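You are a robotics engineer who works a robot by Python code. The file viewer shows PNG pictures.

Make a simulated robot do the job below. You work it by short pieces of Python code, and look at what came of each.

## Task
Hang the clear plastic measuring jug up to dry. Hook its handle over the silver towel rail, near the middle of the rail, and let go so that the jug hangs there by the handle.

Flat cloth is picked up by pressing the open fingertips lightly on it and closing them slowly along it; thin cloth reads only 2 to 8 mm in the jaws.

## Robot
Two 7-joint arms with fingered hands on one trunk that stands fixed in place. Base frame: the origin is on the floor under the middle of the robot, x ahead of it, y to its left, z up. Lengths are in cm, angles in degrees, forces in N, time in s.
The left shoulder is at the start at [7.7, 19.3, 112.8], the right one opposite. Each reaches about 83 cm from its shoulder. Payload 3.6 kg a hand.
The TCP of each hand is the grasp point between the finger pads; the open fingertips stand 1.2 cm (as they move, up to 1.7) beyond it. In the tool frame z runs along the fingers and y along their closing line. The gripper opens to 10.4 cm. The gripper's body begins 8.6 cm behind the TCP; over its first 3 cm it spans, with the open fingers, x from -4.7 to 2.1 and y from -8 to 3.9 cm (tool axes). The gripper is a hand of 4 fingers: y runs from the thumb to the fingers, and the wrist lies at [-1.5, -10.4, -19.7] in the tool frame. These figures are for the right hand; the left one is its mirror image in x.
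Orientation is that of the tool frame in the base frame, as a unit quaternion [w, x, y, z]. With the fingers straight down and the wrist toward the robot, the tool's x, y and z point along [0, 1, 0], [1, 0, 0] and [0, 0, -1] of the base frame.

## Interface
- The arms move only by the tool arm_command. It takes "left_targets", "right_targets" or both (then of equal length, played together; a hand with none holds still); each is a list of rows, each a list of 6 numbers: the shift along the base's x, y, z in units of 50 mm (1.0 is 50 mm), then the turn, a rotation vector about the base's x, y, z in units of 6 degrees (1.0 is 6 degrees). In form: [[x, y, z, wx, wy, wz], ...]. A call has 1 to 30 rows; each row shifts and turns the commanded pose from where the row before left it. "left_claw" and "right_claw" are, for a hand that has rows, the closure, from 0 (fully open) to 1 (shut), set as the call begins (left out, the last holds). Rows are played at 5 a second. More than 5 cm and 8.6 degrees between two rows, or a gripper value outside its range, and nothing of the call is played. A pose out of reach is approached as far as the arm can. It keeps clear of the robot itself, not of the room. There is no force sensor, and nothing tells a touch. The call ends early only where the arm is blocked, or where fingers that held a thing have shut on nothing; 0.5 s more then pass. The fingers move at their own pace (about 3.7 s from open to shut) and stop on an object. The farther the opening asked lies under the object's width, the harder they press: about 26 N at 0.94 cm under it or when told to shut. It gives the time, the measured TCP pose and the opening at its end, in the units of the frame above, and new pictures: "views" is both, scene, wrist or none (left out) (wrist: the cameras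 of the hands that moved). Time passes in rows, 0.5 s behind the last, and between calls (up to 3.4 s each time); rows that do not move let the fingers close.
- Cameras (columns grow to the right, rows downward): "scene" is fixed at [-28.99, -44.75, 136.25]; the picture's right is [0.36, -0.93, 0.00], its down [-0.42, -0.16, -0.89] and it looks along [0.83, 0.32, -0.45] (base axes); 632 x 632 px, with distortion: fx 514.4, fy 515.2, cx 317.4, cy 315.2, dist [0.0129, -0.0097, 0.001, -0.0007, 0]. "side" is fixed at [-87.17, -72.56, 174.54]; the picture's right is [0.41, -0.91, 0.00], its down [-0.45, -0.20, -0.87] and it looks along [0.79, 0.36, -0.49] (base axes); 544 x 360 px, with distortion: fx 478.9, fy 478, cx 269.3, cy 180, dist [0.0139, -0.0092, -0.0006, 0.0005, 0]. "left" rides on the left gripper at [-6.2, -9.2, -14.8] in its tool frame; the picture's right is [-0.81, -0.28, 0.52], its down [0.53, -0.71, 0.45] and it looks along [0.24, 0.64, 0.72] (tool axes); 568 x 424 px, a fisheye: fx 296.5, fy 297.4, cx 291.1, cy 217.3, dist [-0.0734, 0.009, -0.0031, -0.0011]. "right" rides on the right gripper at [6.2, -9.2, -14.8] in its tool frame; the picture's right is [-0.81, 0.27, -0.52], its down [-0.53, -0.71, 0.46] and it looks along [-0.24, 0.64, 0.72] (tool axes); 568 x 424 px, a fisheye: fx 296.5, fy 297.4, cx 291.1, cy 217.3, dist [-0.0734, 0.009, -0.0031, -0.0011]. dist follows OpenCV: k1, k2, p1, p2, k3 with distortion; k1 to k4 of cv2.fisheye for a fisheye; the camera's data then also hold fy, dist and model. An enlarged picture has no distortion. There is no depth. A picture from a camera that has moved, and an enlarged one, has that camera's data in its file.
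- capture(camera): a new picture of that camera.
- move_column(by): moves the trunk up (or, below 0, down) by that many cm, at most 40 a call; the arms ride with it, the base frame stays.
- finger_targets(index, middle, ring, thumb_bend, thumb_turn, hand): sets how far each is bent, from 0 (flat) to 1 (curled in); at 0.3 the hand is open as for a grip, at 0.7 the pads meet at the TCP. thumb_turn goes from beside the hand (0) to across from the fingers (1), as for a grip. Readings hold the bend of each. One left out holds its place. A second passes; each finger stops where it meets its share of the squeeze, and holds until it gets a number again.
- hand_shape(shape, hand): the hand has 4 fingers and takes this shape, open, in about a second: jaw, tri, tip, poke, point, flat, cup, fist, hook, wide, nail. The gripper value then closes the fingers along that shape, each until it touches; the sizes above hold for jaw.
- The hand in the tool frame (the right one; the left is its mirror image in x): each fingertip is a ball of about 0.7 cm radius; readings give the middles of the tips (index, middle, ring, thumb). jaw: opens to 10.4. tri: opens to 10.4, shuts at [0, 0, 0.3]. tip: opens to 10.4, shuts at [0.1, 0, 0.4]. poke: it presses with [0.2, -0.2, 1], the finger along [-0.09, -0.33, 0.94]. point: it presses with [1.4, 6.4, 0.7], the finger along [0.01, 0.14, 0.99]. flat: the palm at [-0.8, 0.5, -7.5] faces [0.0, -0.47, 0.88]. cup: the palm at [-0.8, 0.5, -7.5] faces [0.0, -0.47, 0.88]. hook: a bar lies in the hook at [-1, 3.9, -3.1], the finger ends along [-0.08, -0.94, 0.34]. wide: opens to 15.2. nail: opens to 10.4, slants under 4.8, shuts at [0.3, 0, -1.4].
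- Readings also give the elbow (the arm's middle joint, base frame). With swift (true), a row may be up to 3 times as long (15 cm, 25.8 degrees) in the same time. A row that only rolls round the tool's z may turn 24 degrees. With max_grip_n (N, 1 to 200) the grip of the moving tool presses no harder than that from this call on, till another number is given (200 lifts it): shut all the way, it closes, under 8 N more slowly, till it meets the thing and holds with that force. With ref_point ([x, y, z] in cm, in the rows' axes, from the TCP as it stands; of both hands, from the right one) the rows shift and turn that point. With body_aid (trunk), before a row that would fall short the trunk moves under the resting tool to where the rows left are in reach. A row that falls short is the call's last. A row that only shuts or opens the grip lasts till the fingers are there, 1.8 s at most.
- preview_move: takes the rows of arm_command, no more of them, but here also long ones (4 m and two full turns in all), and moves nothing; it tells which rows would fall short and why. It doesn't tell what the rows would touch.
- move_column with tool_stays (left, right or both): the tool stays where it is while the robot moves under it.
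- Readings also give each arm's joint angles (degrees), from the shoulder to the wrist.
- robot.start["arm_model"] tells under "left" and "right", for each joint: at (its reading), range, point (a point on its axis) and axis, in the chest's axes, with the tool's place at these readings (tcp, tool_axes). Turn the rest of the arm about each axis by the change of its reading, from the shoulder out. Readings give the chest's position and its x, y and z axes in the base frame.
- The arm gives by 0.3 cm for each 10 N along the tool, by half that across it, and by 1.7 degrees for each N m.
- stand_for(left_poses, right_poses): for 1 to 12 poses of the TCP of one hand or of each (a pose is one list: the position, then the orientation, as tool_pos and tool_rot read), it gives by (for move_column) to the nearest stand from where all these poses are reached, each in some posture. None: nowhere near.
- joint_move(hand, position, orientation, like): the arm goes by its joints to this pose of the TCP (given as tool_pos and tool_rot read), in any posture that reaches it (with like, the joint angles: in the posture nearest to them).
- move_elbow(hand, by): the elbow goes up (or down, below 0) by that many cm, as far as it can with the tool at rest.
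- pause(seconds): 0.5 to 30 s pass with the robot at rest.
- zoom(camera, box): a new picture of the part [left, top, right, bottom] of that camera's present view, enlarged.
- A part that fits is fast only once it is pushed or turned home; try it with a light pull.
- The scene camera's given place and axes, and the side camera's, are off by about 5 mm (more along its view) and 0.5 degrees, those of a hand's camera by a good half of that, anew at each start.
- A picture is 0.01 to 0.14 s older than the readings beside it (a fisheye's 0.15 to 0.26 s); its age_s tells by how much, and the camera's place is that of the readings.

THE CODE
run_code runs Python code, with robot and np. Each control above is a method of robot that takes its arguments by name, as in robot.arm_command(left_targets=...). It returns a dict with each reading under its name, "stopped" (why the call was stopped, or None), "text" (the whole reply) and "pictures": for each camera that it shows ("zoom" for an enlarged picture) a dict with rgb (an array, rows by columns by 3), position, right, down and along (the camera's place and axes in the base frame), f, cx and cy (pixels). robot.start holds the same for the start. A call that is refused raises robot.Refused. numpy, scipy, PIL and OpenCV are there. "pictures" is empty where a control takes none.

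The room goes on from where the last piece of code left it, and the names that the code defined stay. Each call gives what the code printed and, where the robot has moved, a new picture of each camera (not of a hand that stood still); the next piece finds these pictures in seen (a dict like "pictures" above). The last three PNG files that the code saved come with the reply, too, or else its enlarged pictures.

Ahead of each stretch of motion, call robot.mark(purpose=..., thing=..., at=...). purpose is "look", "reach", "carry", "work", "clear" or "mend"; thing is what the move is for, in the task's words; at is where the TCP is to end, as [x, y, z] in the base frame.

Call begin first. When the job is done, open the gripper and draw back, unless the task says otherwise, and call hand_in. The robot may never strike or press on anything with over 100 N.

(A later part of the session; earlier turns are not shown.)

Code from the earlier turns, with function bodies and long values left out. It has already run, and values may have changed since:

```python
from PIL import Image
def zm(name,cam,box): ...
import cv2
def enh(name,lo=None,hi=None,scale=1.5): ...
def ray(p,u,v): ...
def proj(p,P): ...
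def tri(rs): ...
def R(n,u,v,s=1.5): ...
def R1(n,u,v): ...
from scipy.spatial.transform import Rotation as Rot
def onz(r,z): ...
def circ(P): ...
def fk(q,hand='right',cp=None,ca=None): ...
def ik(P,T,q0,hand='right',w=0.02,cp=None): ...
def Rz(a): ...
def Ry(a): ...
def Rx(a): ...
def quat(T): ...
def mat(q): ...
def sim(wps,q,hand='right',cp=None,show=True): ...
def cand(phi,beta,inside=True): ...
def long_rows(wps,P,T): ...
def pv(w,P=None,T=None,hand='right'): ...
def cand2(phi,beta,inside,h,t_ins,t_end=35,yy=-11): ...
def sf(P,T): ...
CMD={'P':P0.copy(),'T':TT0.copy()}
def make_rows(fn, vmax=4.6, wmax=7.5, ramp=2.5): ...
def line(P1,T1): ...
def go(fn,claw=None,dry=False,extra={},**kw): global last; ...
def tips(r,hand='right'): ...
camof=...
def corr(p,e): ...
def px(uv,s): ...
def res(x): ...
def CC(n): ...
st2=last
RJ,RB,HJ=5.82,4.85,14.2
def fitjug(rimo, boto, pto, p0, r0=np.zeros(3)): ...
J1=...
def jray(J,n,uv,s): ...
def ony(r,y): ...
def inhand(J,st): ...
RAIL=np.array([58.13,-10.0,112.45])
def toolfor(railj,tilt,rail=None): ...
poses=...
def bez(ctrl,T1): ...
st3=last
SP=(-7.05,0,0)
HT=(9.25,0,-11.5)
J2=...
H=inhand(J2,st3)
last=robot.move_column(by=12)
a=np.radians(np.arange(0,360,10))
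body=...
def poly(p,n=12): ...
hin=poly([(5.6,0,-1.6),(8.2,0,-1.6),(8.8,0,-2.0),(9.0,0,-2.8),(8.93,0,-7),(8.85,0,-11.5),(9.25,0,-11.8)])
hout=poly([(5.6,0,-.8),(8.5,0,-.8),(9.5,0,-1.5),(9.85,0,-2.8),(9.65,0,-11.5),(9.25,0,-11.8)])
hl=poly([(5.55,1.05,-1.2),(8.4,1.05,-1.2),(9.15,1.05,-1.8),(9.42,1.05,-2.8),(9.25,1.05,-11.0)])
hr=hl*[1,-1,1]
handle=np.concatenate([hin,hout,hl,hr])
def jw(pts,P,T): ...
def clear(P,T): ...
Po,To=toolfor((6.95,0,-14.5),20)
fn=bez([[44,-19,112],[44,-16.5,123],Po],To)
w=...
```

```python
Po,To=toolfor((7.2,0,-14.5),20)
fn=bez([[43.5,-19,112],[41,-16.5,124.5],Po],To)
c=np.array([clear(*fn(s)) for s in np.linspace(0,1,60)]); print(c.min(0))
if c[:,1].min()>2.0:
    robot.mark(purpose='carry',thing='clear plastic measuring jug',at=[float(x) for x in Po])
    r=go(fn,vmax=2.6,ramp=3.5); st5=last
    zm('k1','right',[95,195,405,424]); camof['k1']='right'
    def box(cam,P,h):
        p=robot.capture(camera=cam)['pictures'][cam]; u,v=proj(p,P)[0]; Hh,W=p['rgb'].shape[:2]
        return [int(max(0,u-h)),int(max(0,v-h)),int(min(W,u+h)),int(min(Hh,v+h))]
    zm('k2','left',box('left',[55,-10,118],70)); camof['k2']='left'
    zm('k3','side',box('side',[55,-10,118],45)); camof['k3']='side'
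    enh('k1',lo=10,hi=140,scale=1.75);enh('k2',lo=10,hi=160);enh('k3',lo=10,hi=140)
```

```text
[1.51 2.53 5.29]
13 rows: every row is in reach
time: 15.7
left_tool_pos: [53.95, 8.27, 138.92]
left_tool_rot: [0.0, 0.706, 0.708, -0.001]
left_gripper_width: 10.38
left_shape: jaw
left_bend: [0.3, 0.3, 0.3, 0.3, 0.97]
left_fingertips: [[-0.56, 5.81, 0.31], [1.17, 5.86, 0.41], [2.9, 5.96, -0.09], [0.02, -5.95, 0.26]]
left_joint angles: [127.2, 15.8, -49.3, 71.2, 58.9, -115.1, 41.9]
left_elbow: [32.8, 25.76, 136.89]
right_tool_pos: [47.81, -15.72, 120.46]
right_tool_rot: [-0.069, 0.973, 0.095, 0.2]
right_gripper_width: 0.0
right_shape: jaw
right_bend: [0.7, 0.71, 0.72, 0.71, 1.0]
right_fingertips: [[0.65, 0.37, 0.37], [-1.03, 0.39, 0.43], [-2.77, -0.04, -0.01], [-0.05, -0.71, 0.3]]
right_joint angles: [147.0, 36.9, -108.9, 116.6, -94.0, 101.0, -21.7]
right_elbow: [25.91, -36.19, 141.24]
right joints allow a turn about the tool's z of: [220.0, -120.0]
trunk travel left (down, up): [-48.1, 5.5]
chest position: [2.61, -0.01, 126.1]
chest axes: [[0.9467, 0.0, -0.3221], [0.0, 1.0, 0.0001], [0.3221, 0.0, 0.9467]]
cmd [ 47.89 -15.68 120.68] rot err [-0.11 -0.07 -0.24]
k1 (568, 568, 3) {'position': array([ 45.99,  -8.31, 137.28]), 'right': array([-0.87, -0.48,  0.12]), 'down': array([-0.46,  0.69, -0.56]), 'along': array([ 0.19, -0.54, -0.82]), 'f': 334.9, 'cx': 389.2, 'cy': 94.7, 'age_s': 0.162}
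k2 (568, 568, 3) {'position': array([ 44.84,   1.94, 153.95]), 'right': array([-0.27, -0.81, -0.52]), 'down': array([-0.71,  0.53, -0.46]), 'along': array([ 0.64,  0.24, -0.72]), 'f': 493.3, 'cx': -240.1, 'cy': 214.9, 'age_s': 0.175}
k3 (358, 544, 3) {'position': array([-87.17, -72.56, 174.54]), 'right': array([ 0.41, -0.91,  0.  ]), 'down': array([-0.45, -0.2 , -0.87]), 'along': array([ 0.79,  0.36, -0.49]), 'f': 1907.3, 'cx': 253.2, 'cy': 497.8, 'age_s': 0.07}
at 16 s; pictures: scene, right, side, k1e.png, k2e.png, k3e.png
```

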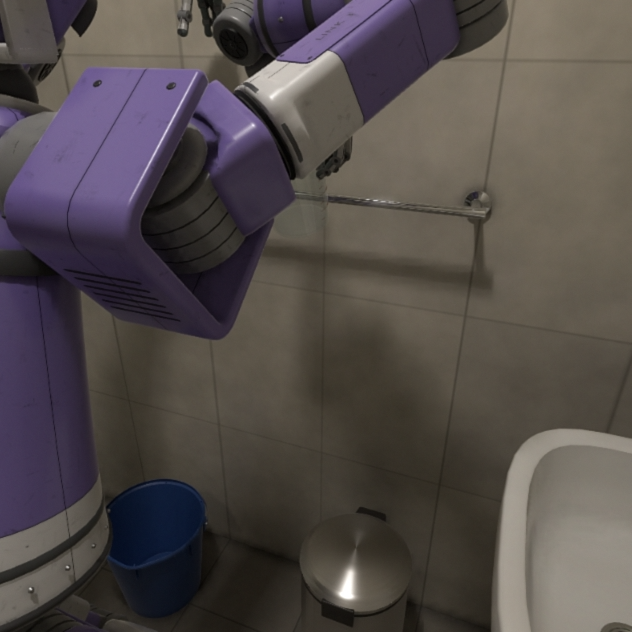

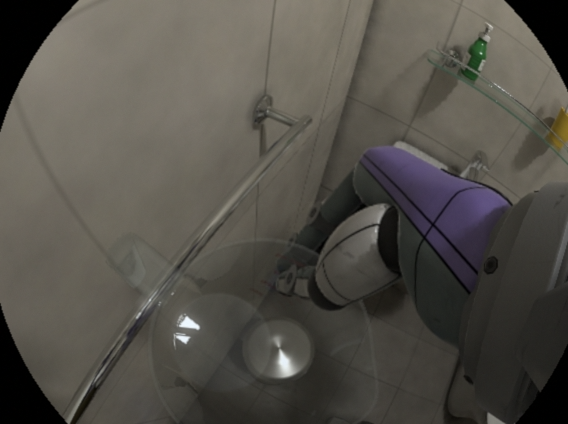

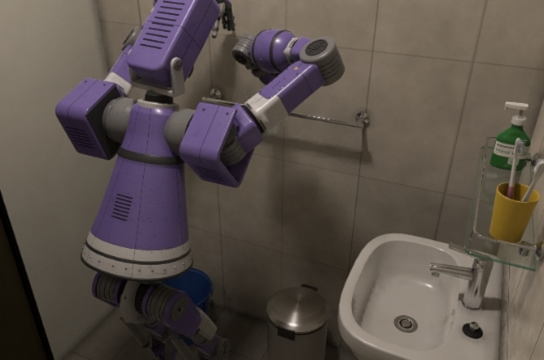

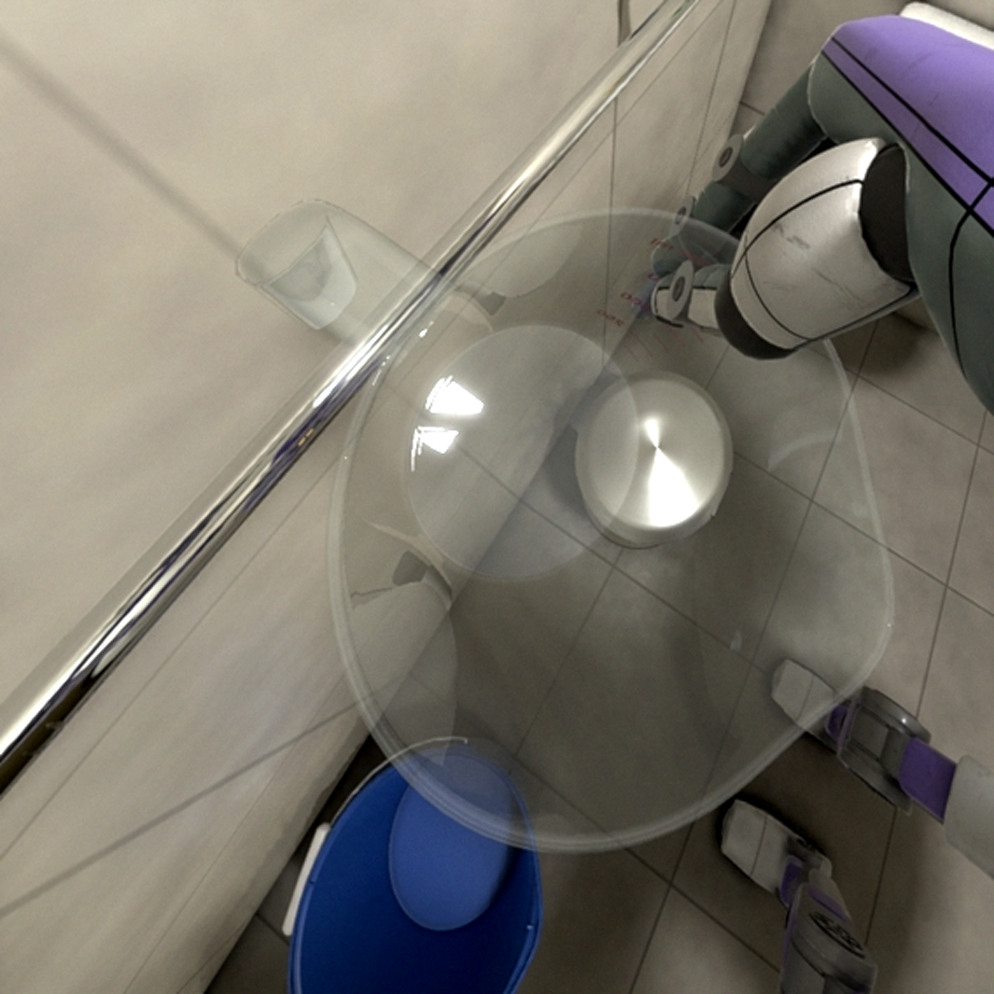

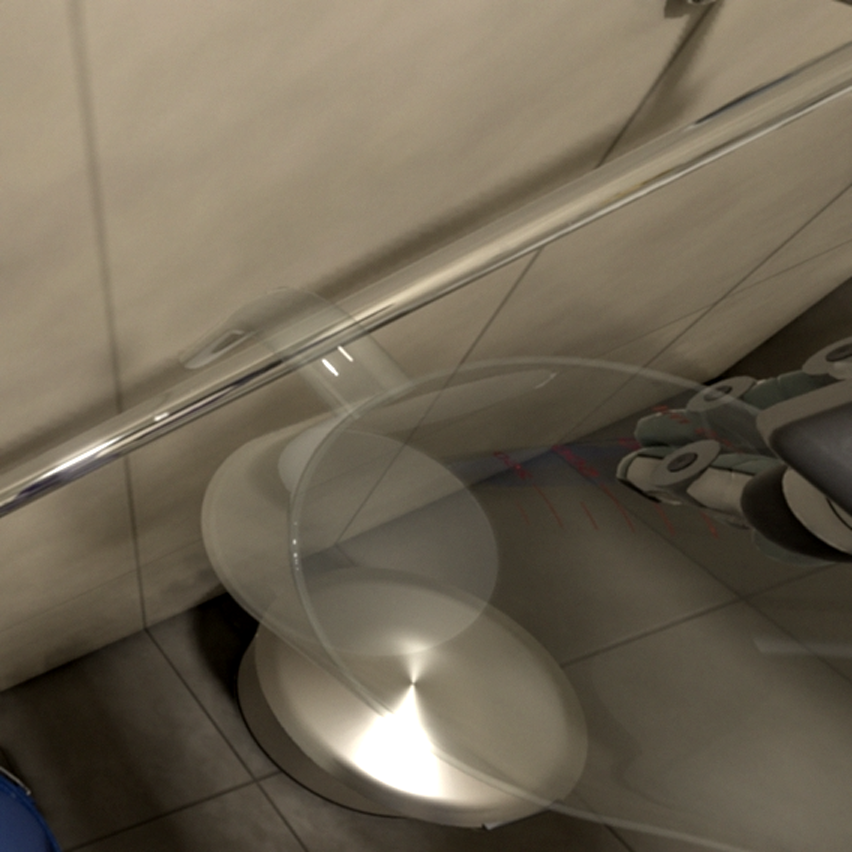

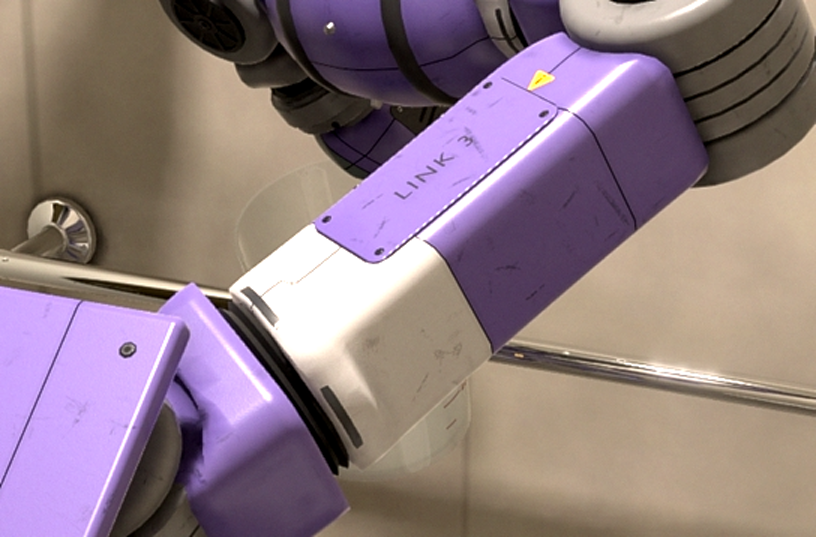

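```python
P5=np.array(st5['right_tool_pos']);T5=mat(st5['right_tool_rot'])
J3=fitjug([('k1',uv,1.75) for uv in [(335,545),(347,455),(400,345),(490,252),(560,220),(630,212),(720,232),(848,410),(357,690),(435,795),(570,846),(680,820)]]+[('k2',uv,1.5) for uv in [(295,550),(312,460),(370,402),(450,372),(540,361),(640,372),(330,650)]],
 [('k1',uv,1.75) for uv in [(530,325),(600,348),(636,420),(520,580),(450,560),(410,500),(440,365)]]+[('k2',uv,1.5) for uv in [(497,560),(470,485),(400,440),(475,620)]],
 [('k1',(884,645),1.75,SP),('k1',(338,308),1.75,HT),('k2',(208,352),1.5,HT)],jw([0,0,0],P5,T5),[0,-20,0])
H=inhand(J3,st5); print(H)
for n,uv,s in [('k1',(0,705),1.75),('k1',(0,795),1.75),('k1',(250,442),1.75),('k1',(250,503),1.75),('k1',(520,156),1.75),('k1',(520,204),1.75),('k2',(0,470),1.5),('k2',(0,517),1.5),('k2',(540,199),1.5),('k2',(540,248),1.5)]:
    o,d=ray(CC(n),*px(uv,s)); m=np.cross(d,[0,1,0]); m/=np.linalg.norm(m); print(n,round((o-RAIL)@m,2))
print('rail in jug',J3[1].T@(RAIL-J3[0]),J3[1].T@[0,1,0])
def overlay(n,P,T,s=1.5):
    im=cv2.resize(np.array(Image.open(n+'e.png')),None,fx=1,fy=1)
    for pts_,col in ((handle,(255,0,0)),(np.r_[body[:36]*[1.02,1.02,1],body[-36:]],(0,255,0))):
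        for u,v in proj(CC(n),jw(pts_,P,T)): cv2.circle(im,(int((u+.5)*s),int((v+.5)*s)),1,col,-1)
    for u,v in proj(CC(n),[RAIL+[0,y,0] for y in np.arange(-20,12)]): cv2.circle(im,(int((u+.5)*s),int((v+.5)*s)),2,(0,0,255),-1)
    Image.fromarray(im).save(n+'o.png')
overlay('k1',P5,T5,1.75);overlay('k2',P5,T5)
```

```text
fit [ 46.27  -9.93 123.19  -1.68 -19.46   1.04] max res 0.17
(array([ 0.62, -6.22, -2.06]), array([[ 0.99,  0.13,  0.08],
       [ 0.15, -0.97, -0.19],
       [ 0.06,  0.2 , -0.98]]))
k1 0.96
k1 -0.71
k1 0.9
k1 -0.53
k1 0.86
k1 -0.7
k2 1.2
k2 -0.78
k2 0.91
k2 -0.83
rail in jug [  7.61   0.11 -14.07] [0.02 1.   0.03]
at 16 s; pictures: k1o.png, k2o.png
```

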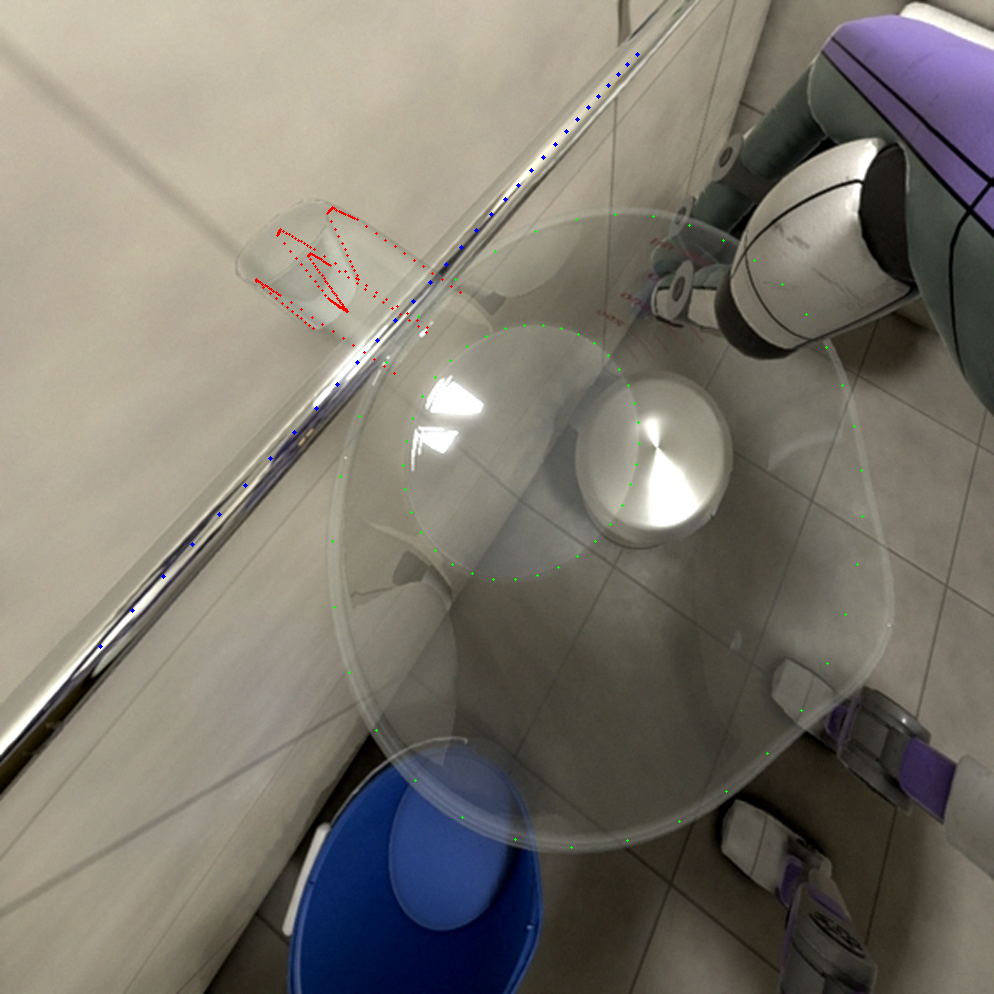

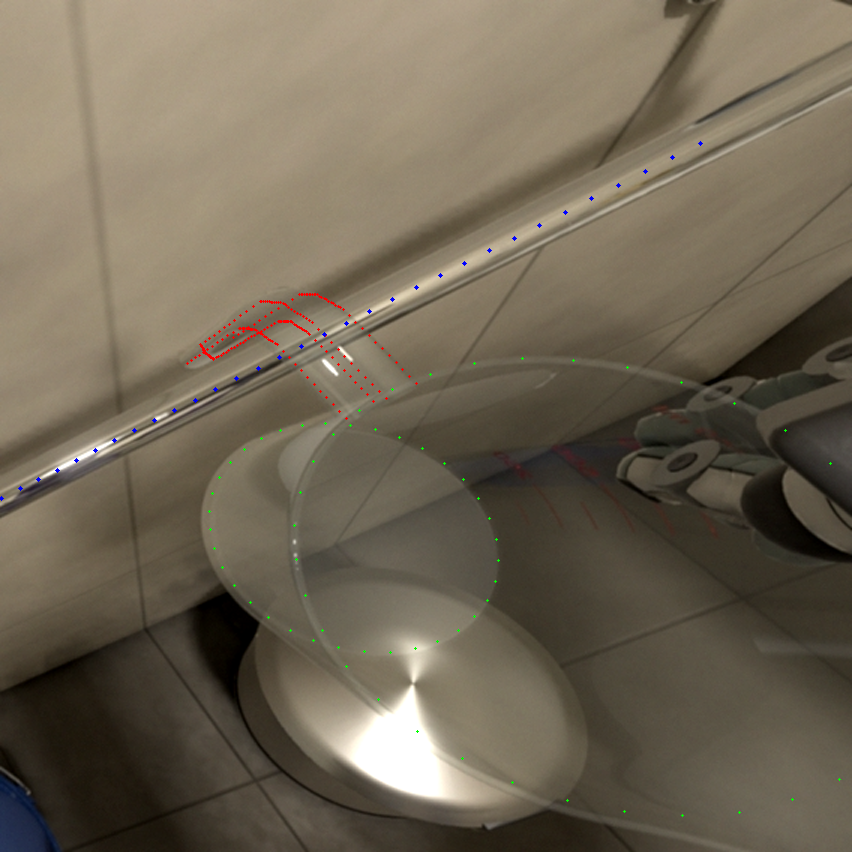

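```python
RAIL=np.array([58.18,-10.0,112.5])
off=CMD['P']-P5
rj0=J3[1].T@(RAIL-J3[0]); Ta=CMD['T'].copy(); Pa=CMD['P'].copy()
Pe,Te=toolfor((7.95,0,-2.75),32)
rv=Rot.from_matrix(Te@Ta.T).as_rotvec()
Cj=np.array([rj0,[6.2,0,-11.5],[7.2,0,-5],[7.95,0,-2.75]])
def raw(s):
    c=Cj.copy()
    while len(c)>1: c=c[:-1]*(1-s)+c[1:]*s
    T=Rot.from_rotvec(rv*s**1.6).as_matrix()@Ta
    return RAIL-T@(H[1]@c[0]+H[0])+off,T
d0=Pa-raw(0)[0]
fn=lambda s:(raw(s)[0]+d0*(1-s),raw(s)[1])
c=np.array([clear(fn(s)[0]-off,fn(s)[1]) for s in np.linspace(0,1,11)]); print(d0,c)
if c.min()>0.03:
    robot.mark(purpose='carry',thing="jug's handle over the silver towel rail",at=[float(x) for x in Pe])
    r=go(fn,vmax=1.3,wmax=2.5,ramp=3); st6=last
    zm('m1','right',[95,195,405,424]); camof['m1']='right'
    zm('m2','left',box('left',[57,-10,109],55)); camof['m2']='left'
    zm('m3','scene',box('scene',[55,-10,108],65)); camof['m3']='scene'
    enh('m1',lo=10,hi=140,scale=1.75);enh('m2',lo=10,hi=160);enh('m3',lo=10,hi=140)
```

```text
[-0.03  0.06 -0.  ] [[1.98 1.87 5.53]
 [1.56 1.41 4.9 ]
 [1.26 1.01 4.33]
 [1.05 1.04 3.8 ]
 [0.95 1.1  3.3 ]
 [0.92 1.06 2.8 ]
 [0.96 0.95 2.31]
 [1.07 0.81 1.82]
 [1.19 0.62 1.34]
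 [1.36 0.4  0.87]
 [1.54 0.15 0.44]]
13 rows: every row is in reach
time: 18.7
left_tool_pos: [53.96, 8.27, 138.91]
left_tool_rot: [0.0, 0.706, 0.708, 0.0]
left_gripper_width: 10.38
left_shape: jaw
left_bend: [0.3, 0.3, 0.3, 0.3, 0.97]
left_fingertips: [[-0.56, 5.81, 0.31], [1.17, 5.86, 0.41], [2.9, 5.96, -0.09], [0.02, -5.95, 0.26]]
left_joint angles: [126.8, 15.9, -49.4, 71.4, 58.9, -115.0, 42.0]
left_elbow: [32.84, 25.61, 136.98]
right_tool_pos: [52.16, -15.72, 108.11]
right_tool_rot: [-0.074, 0.944, 0.093, 0.306]
right_gripper_width: 0.0
right_shape: jaw
right_bend: [0.7, 0.71, 0.72, 0.71, 1.0]
right_fingertips: [[0.65, 0.37, 0.37], [-1.03, 0.39, 0.43], [-2.77, -0.04, -0.01], [-0.05, -0.71, 0.3]]
right_joint angles: [131.2, 35.5, -119.7, 121.2, -122.6, 91.1, -1.5]
right_elbow: [29.61, -35.33, 134.86]
right joints allow a turn about the tool's z of: [210.0, -50.0]
trunk travel left (down, up): [-48.1, 5.5]
chest position: [2.46, -0.03, 126.32]
chest axes: [[0.948, 0.0, -0.3182], [0.0, 1.0, 0.0], [0.3182, 0.0, 0.948]]
cmd [ 52.13 -15.68 108.32] rot err [ 0.11  0.1  -0.09]
m1 (568, 568, 3) {'position': array([ 46.7 ,  -8.7 , 124.49]), 'right': array([-0.88, -0.47, -0.09]), 'down': array([-0.32,  0.71, -0.62]), 'along': array([ 0.36, -0.52, -0.78]), 'f': 334.9, 'cx': 389.2, 'cy': 94.7, 'age_s': 0.156}
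m2 (568, 568, 3) {'position': array([ 44.85,   1.93, 153.94]), 'right': array([-0.27, -0.81, -0.52]), 'down': array([-0.71,  0.53, -0.46]), 'along': array([ 0.64,  0.24, -0.72]), 'f': 726.5, 'cx': -365.9, 'cy': 150.1, 'age_s': 0.169}
m3 (632, 632, 3) {'position': array([-28.99, -44.75, 136.25]), 'right': array([ 0.36, -0.93,  0.  ]), 'down': array([-0.42, -0.16, -0.89]), 'along': array([ 0.83,  0.32, -0.45]), 'f': 2501.3, 'cx': 371.1, 'cy': 734.5, 'age_s': 0.081}
at 19 s; pictures: scene, right, side, m1e.png, m2e.png, m3e.png
```

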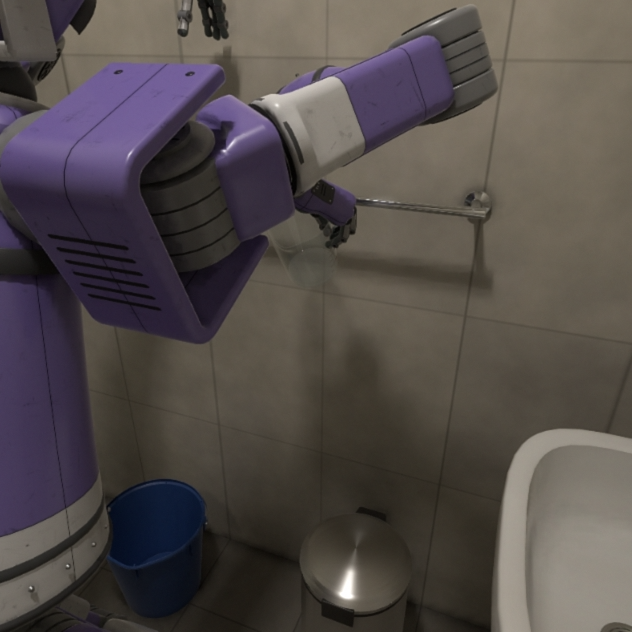

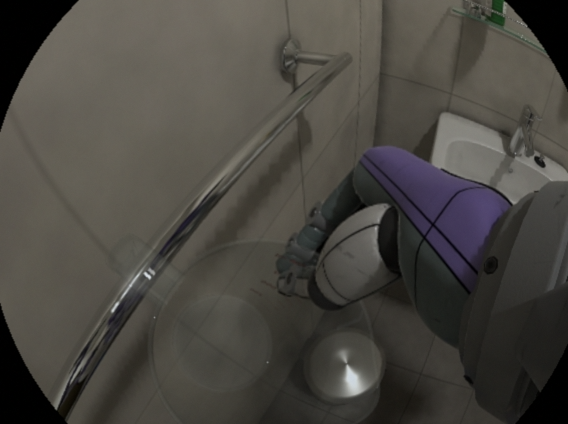

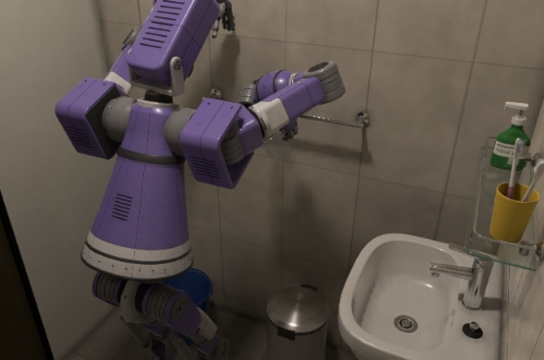

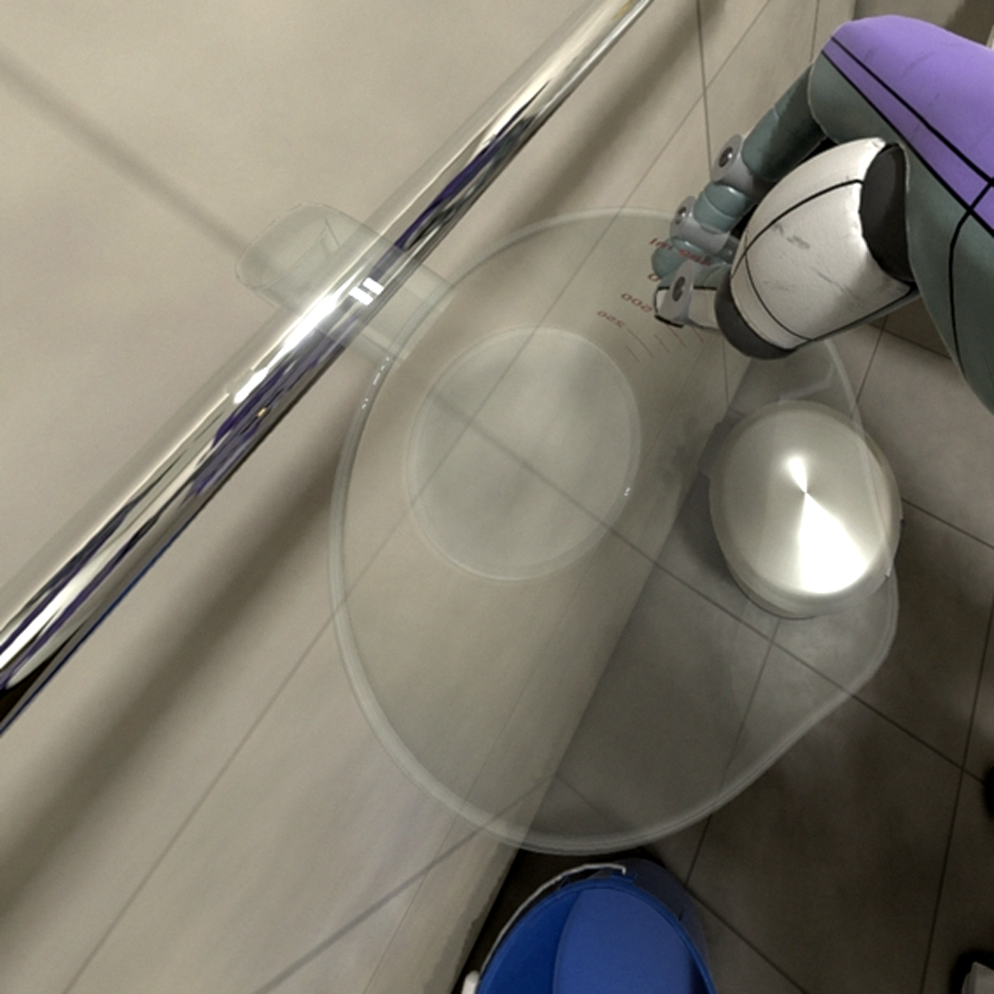

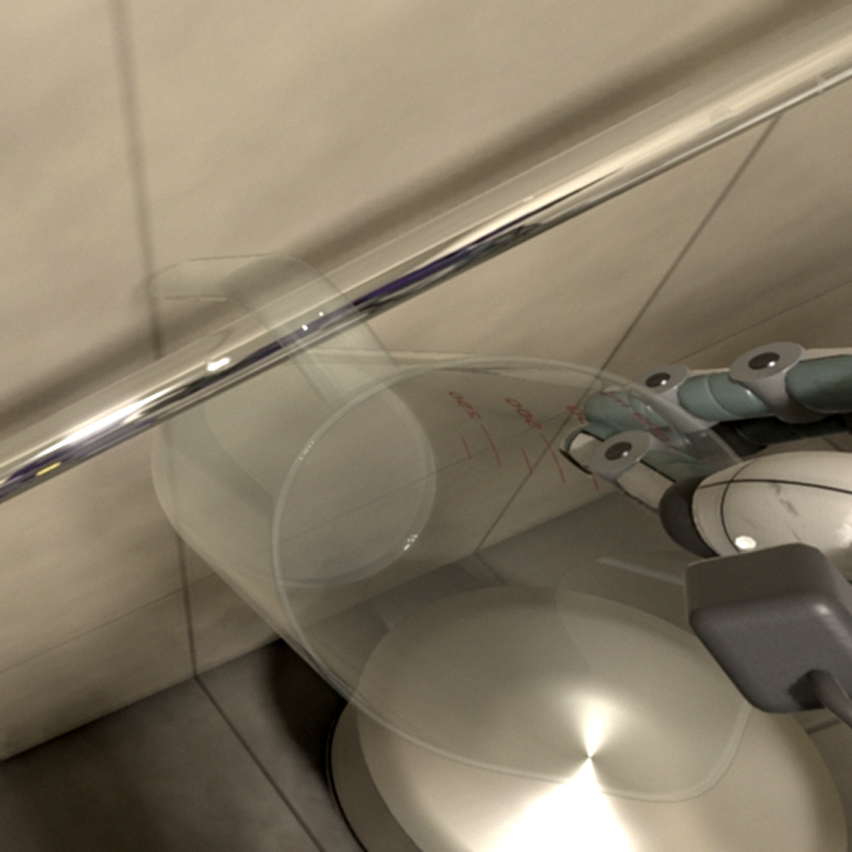

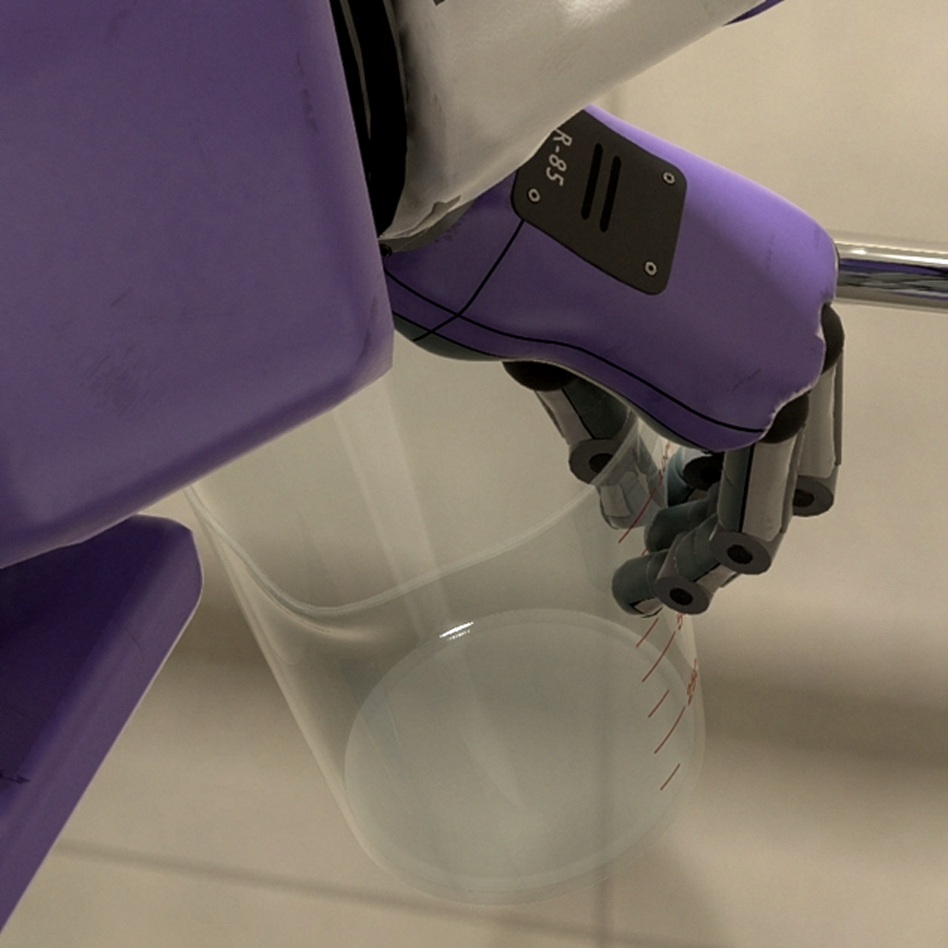

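```python
P6=np.array(st6['right_tool_pos']);T6=mat(st6['right_tool_rot'])
J4=fitjug([('m1',uv,1.75) for uv in [(336,545),(349,455),(402,347),(492,254),(560,221),(630,212),(850,410),(359,690),(437,795),(570,848),(680,822)]]+[('m2',uv,1.5) for uv in [(276,550),(305,450),(360,397),(430,368),(510,360),(600,375),(310,660),(440,750)]],
 [('m1',uv,1.75) for uv in [(530,328),(602,350),(640,430),(520,581),(452,562),(412,500),(440,369)]]+[('m2',uv,1.5) for uv in [(436,480),(412,545),(340,585)]]+[('m3',uv,1.5) for uv in [(345,770),(400,660),(540,609),(650,650),(540,903),(400,865)]],
 [('m1',(887,645),1.75,SP),('m2',(160,280),1.5,HT),('m3',(325,614),1.5,SP)],jw([0,0,0],P6,T6),[0,-32,0])
print('rail in jug',J4[1].T@(RAIL-J4[0]),J4[1].T@[0,1,0]); H=inhand(J4,st6); print(clear(P6,T6))
zm('m4','right',[100,220,200,320]); enh('m4',lo=30,hi=140)
ax=Ry(-37)@[0,0,1]
Pout=CMD['P']+ax*9+[-4,-13,0]
fo=bez([CMD['P']+ax*7,CMD['P']+ax*10+[-1,-3,0],Pout],CMD['T'])
print(Pout); go(fo,dry=True,vmax=2.8)
```

```text
fit [ 50.05  -9.92 110.76  -0.1  -31.6    2.05] max res 0.28
rail in jug [ 7.83 -0.37 -2.78] [ 0.03  1.   -0.01]
[1.44 0.26 0.42]
m4 (568, 568, 3) {'position': array([ 46.7 ,  -8.7 , 124.49]), 'right': array([-0.88, -0.47, -0.09]), 'down': array([-0.32,  0.71, -0.62]), 'along': array([ 0.36, -0.52, -0.78]), 'f': 1089.3, 'cx': 916.2, 'cy': 33.2, 'age_s': 0.156}
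[ 42.71 -28.68 115.51]
9 rows: every row is in reach
at 19 s; pictures: scene, side, m4.png, m4e.png
```

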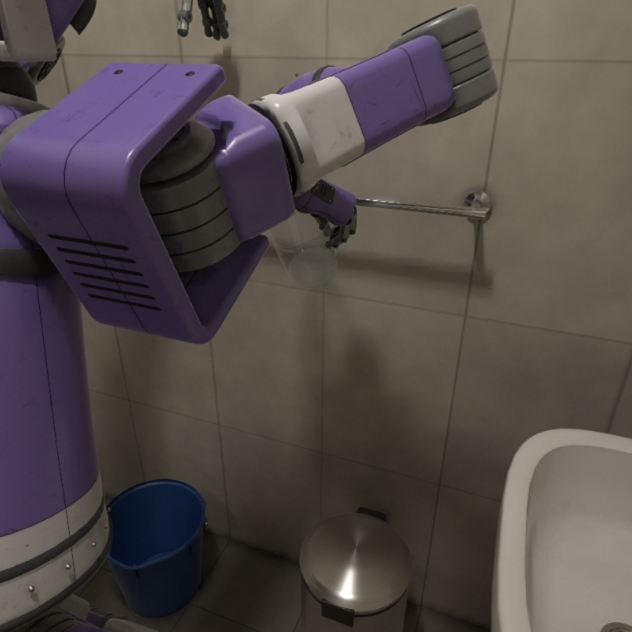

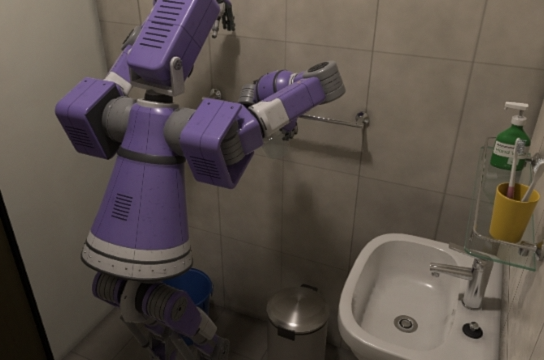

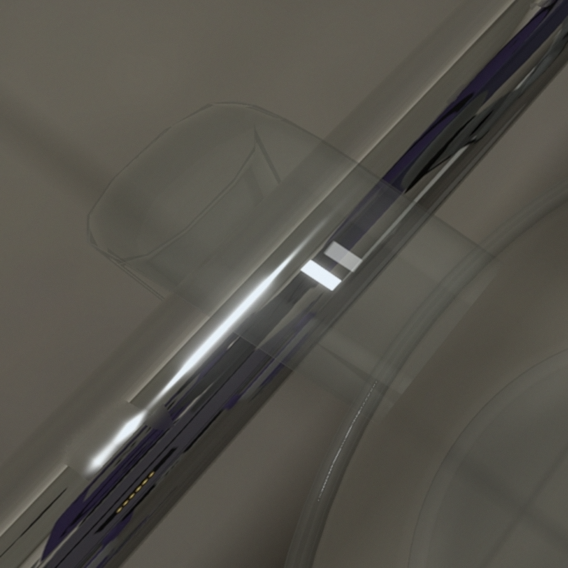

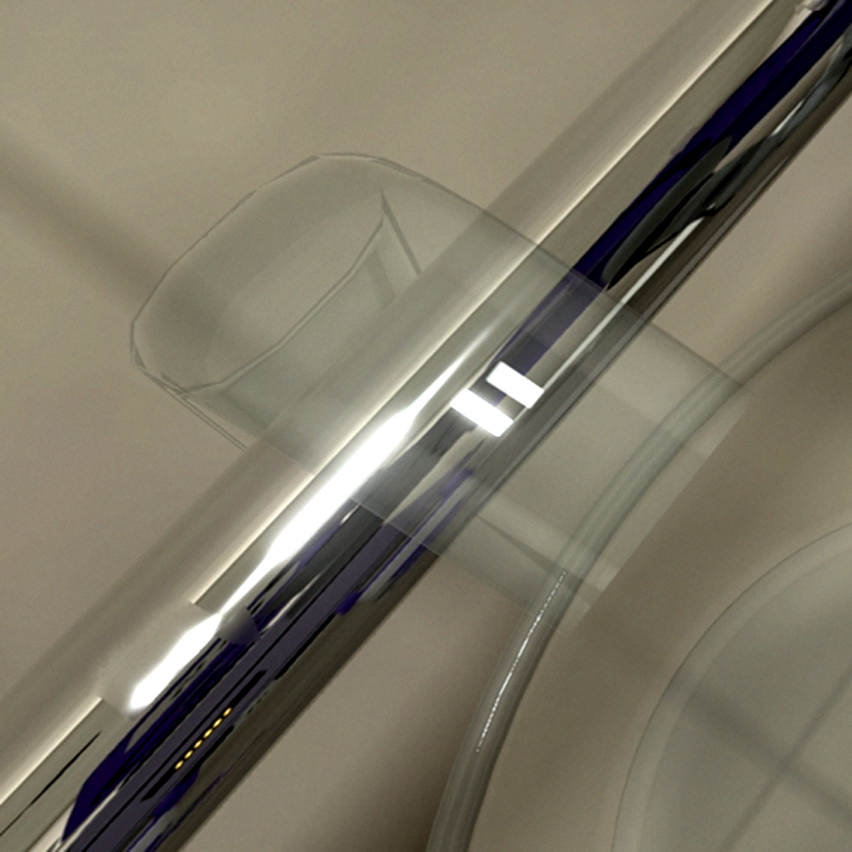

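```python
Pout=np.array([40.0,-33.0,114.0])
robot.mark(purpose='clear',thing='clear plastic measuring jug',at=[float(x) for x in Pout])
last=robot.arm_command(right_targets=[[0]*6],right_claw=0.55); print(last['text'])
zm('n1','right',[95,195,405,424]); camof['n1']='right'
zm('n2','left',box('left',[57,-10,109],55)); camof['n2']='left'
zm('n3','scene',box('scene',[55,-10,108],65)); camof['n3']='scene'
enh('n1',lo=10,hi=140,scale=1.75);enh('n2',lo=10,hi=160);enh('n3',lo=10,hi=140)
```

```text
time: 20.4
left_tool_pos: [53.95, 8.28, 138.9]
left_tool_rot: [0.0, 0.706, 0.708, -0.002]
left_gripper_width: 10.38
left_shape: jaw
left_bend: [0.3, 0.3, 0.3, 0.3, 0.97]
left_fingertips: [[-0.56, 5.81, 0.31], [1.17, 5.86, 0.41], [2.9, 5.96, -0.09], [0.02, -5.95, 0.26]]
left_joint angles: [126.8, 15.9, -49.4, 71.4, 58.9, -115.0, 42.0]
left_elbow: [32.84, 25.61, 136.98]
right_tool_pos: [52.15, -15.72, 108.11]
right_tool_rot: [-0.076, 0.944, 0.093, 0.307]
right_gripper_width: 4.4
right_shape: jaw
right_bend: [0.52, 0.52, 0.52, 0.53, 1.0]
right_fingertips: [[0.59, 3.0, 0.47], [-1.06, 2.99, 0.38], [-2.77, 3.09, 0.04], [-0.02, -3.15, 0.33]]
right_joint angles: [131.1, 35.6, -119.7, 121.3, -122.7, 91.0, -1.4]
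right_elbow: [29.88, -35.5, 135.15]
right joints allow a turn about the tool's z of: [210.0, -50.0]
trunk travel left (down, up): [-48.1, 5.5]
chest position: [2.45, -0.03, 126.32]
chest axes: [[0.948, 0.0, -0.3181], [0.0, 1.0, 0.0], [0.3181, 0.0, 0.948]]
n1 (568, 568, 3) {'position': array([ 46.7 ,  -8.87, 124.38]), 'right': array([-0.88, -0.47, -0.09]), 'down': array([-0.32,  0.72, -0.62]), 'along': array([ 0.36, -0.51, -0.78]), 'f': 334.9, 'cx': 389.2, 'cy': 94.7, 'age_s': 0.171}
n2 (568, 568, 3) {'position': array([ 44.85,   1.94, 153.94]), 'right': array([-0.27, -0.81, -0.52]), 'down': array([-0.71,  0.53, -0.46]), 'along': array([ 0.64,  0.24, -0.72]), 'f': 726.5, 'cx': -365.9, 'cy': 150.1, 'age_s': 0.184}
n3 (632, 632, 3) {'position': array([-28.99, -44.75, 136.25]), 'right': array([ 0.36, -0.93,  0.  ]), 'down': array([-0.42, -0.16, -0.89]), 'along': array([ 0.83,  0.32, -0.45]), 'f': 2501.3, 'cx': 371.1, 'cy': 734.5, 'age_s': 0.096}
at 20 s; pictures: scene, right, side, n1e.png, n2e.png, n3e.png
```

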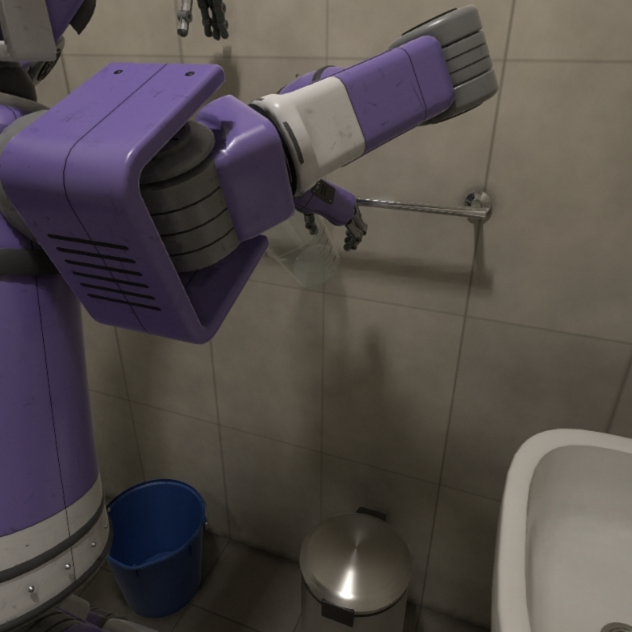

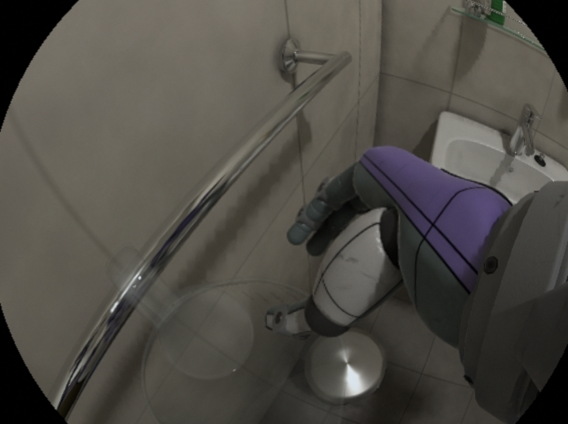

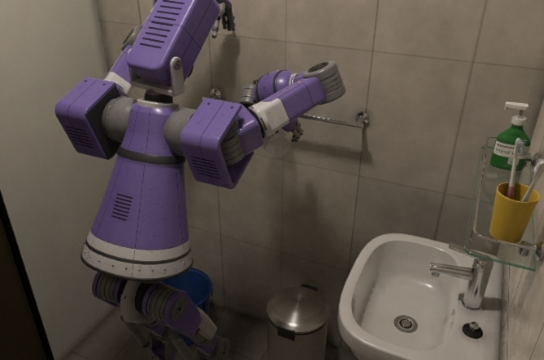

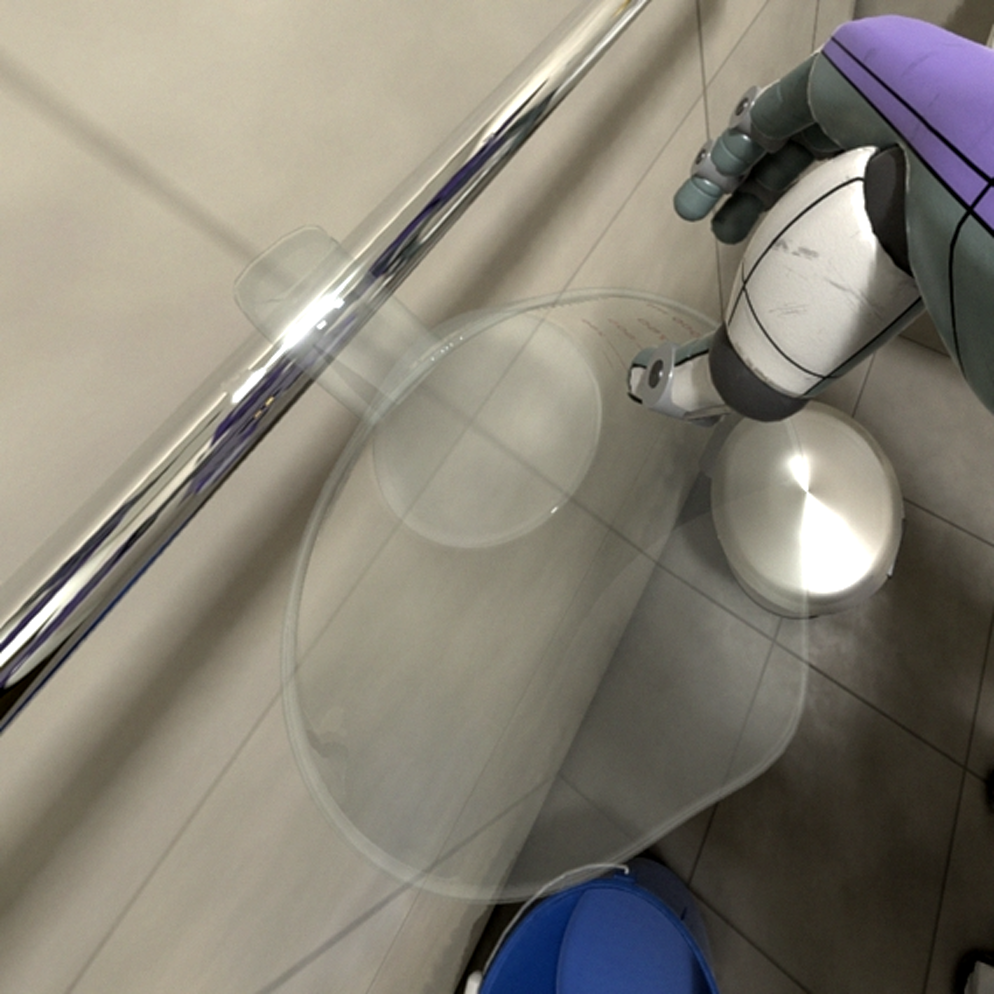

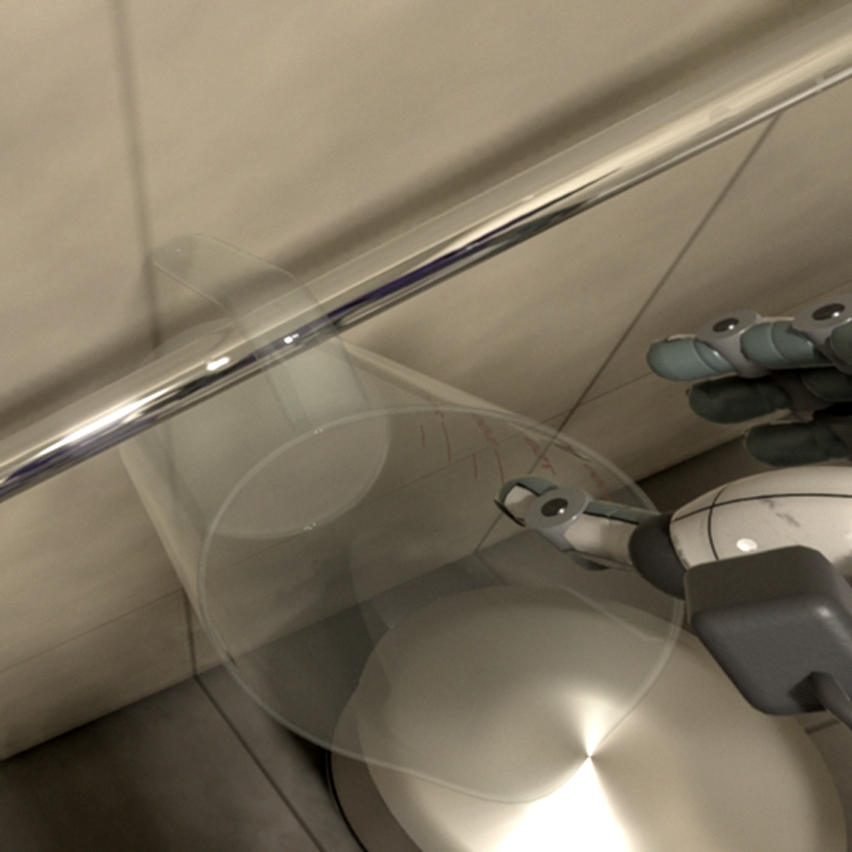

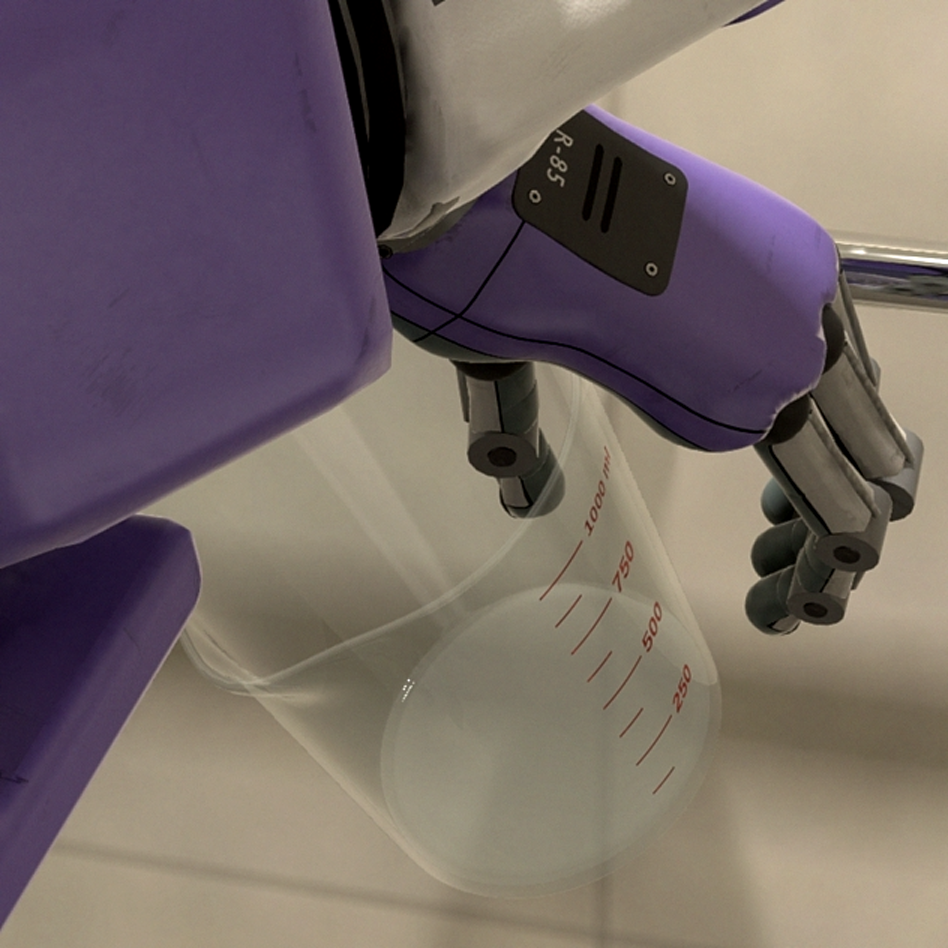

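```python
fo=bez([CMD['P']+ax*8,CMD['P']+ax*11+[-1,-3,0],Pout],CMD['T'])
r=go(fo,claw=0.0,vmax=3.0,ramp=3.5); st7=last
zm('o1','right',box('right',[56,-10,107],85)); camof['o1']='right'
zm('o2','left',box('left',[57,-10,109],55)); camof['o2']='left'
zm('o3','scene',box('scene',[55,-10,108],65)); camof['o3']='scene'
enh('o1',lo=10,hi=140);enh('o2',lo=10,hi=160);enh('o3',lo=10,hi=140)
```

```text
12 rows: right hand would fall short: row 8, 9, 10, 11 (row 8: joint 4 at its end (1 is at the shoulder); short by 0.9 cm and 0.0 degrees; the last pose is in reach with the trunk moved by 5.0 cm; with body_aid the robot looks for a place from which the rows are in reach)
o1 (568, 568, 3) {'position': array([ 46.7 ,  -8.87, 124.38]), 'right': array([-0.88, -0.47, -0.09]), 'down': array([-0.32,  0.72, -0.62]), 'along': array([ 0.36, -0.51, -0.78]), 'f': 614.9, 'cx': 577.9, 'cy': -45.1, 'age_s': 0.171}
o2 (568, 568, 3) {'position': array([ 44.85,   1.94, 153.94]), 'right': array([-0.27, -0.81, -0.52]), 'down': array([-0.71,  0.53, -0.46]), 'along': array([ 0.64,  0.24, -0.72]), 'f': 726.5, 'cx': -365.9, 'cy': 150.1, 'age_s': 0.184}
o3 (632, 632, 3) {'position': array([-28.99, -44.75, 136.25]), 'right': array([ 0.36, -0.93,  0.  ]), 'down': array([-0.42, -0.16, -0.89]), 'along': array([ 0.83,  0.32, -0.45]), 'f': 2501.3, 'cx': 371.1, 'cy': 734.5, 'age_s': 0.096}
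at 20 s; pictures: scene, side, o1e.png, o2e.png, o3e.png
```

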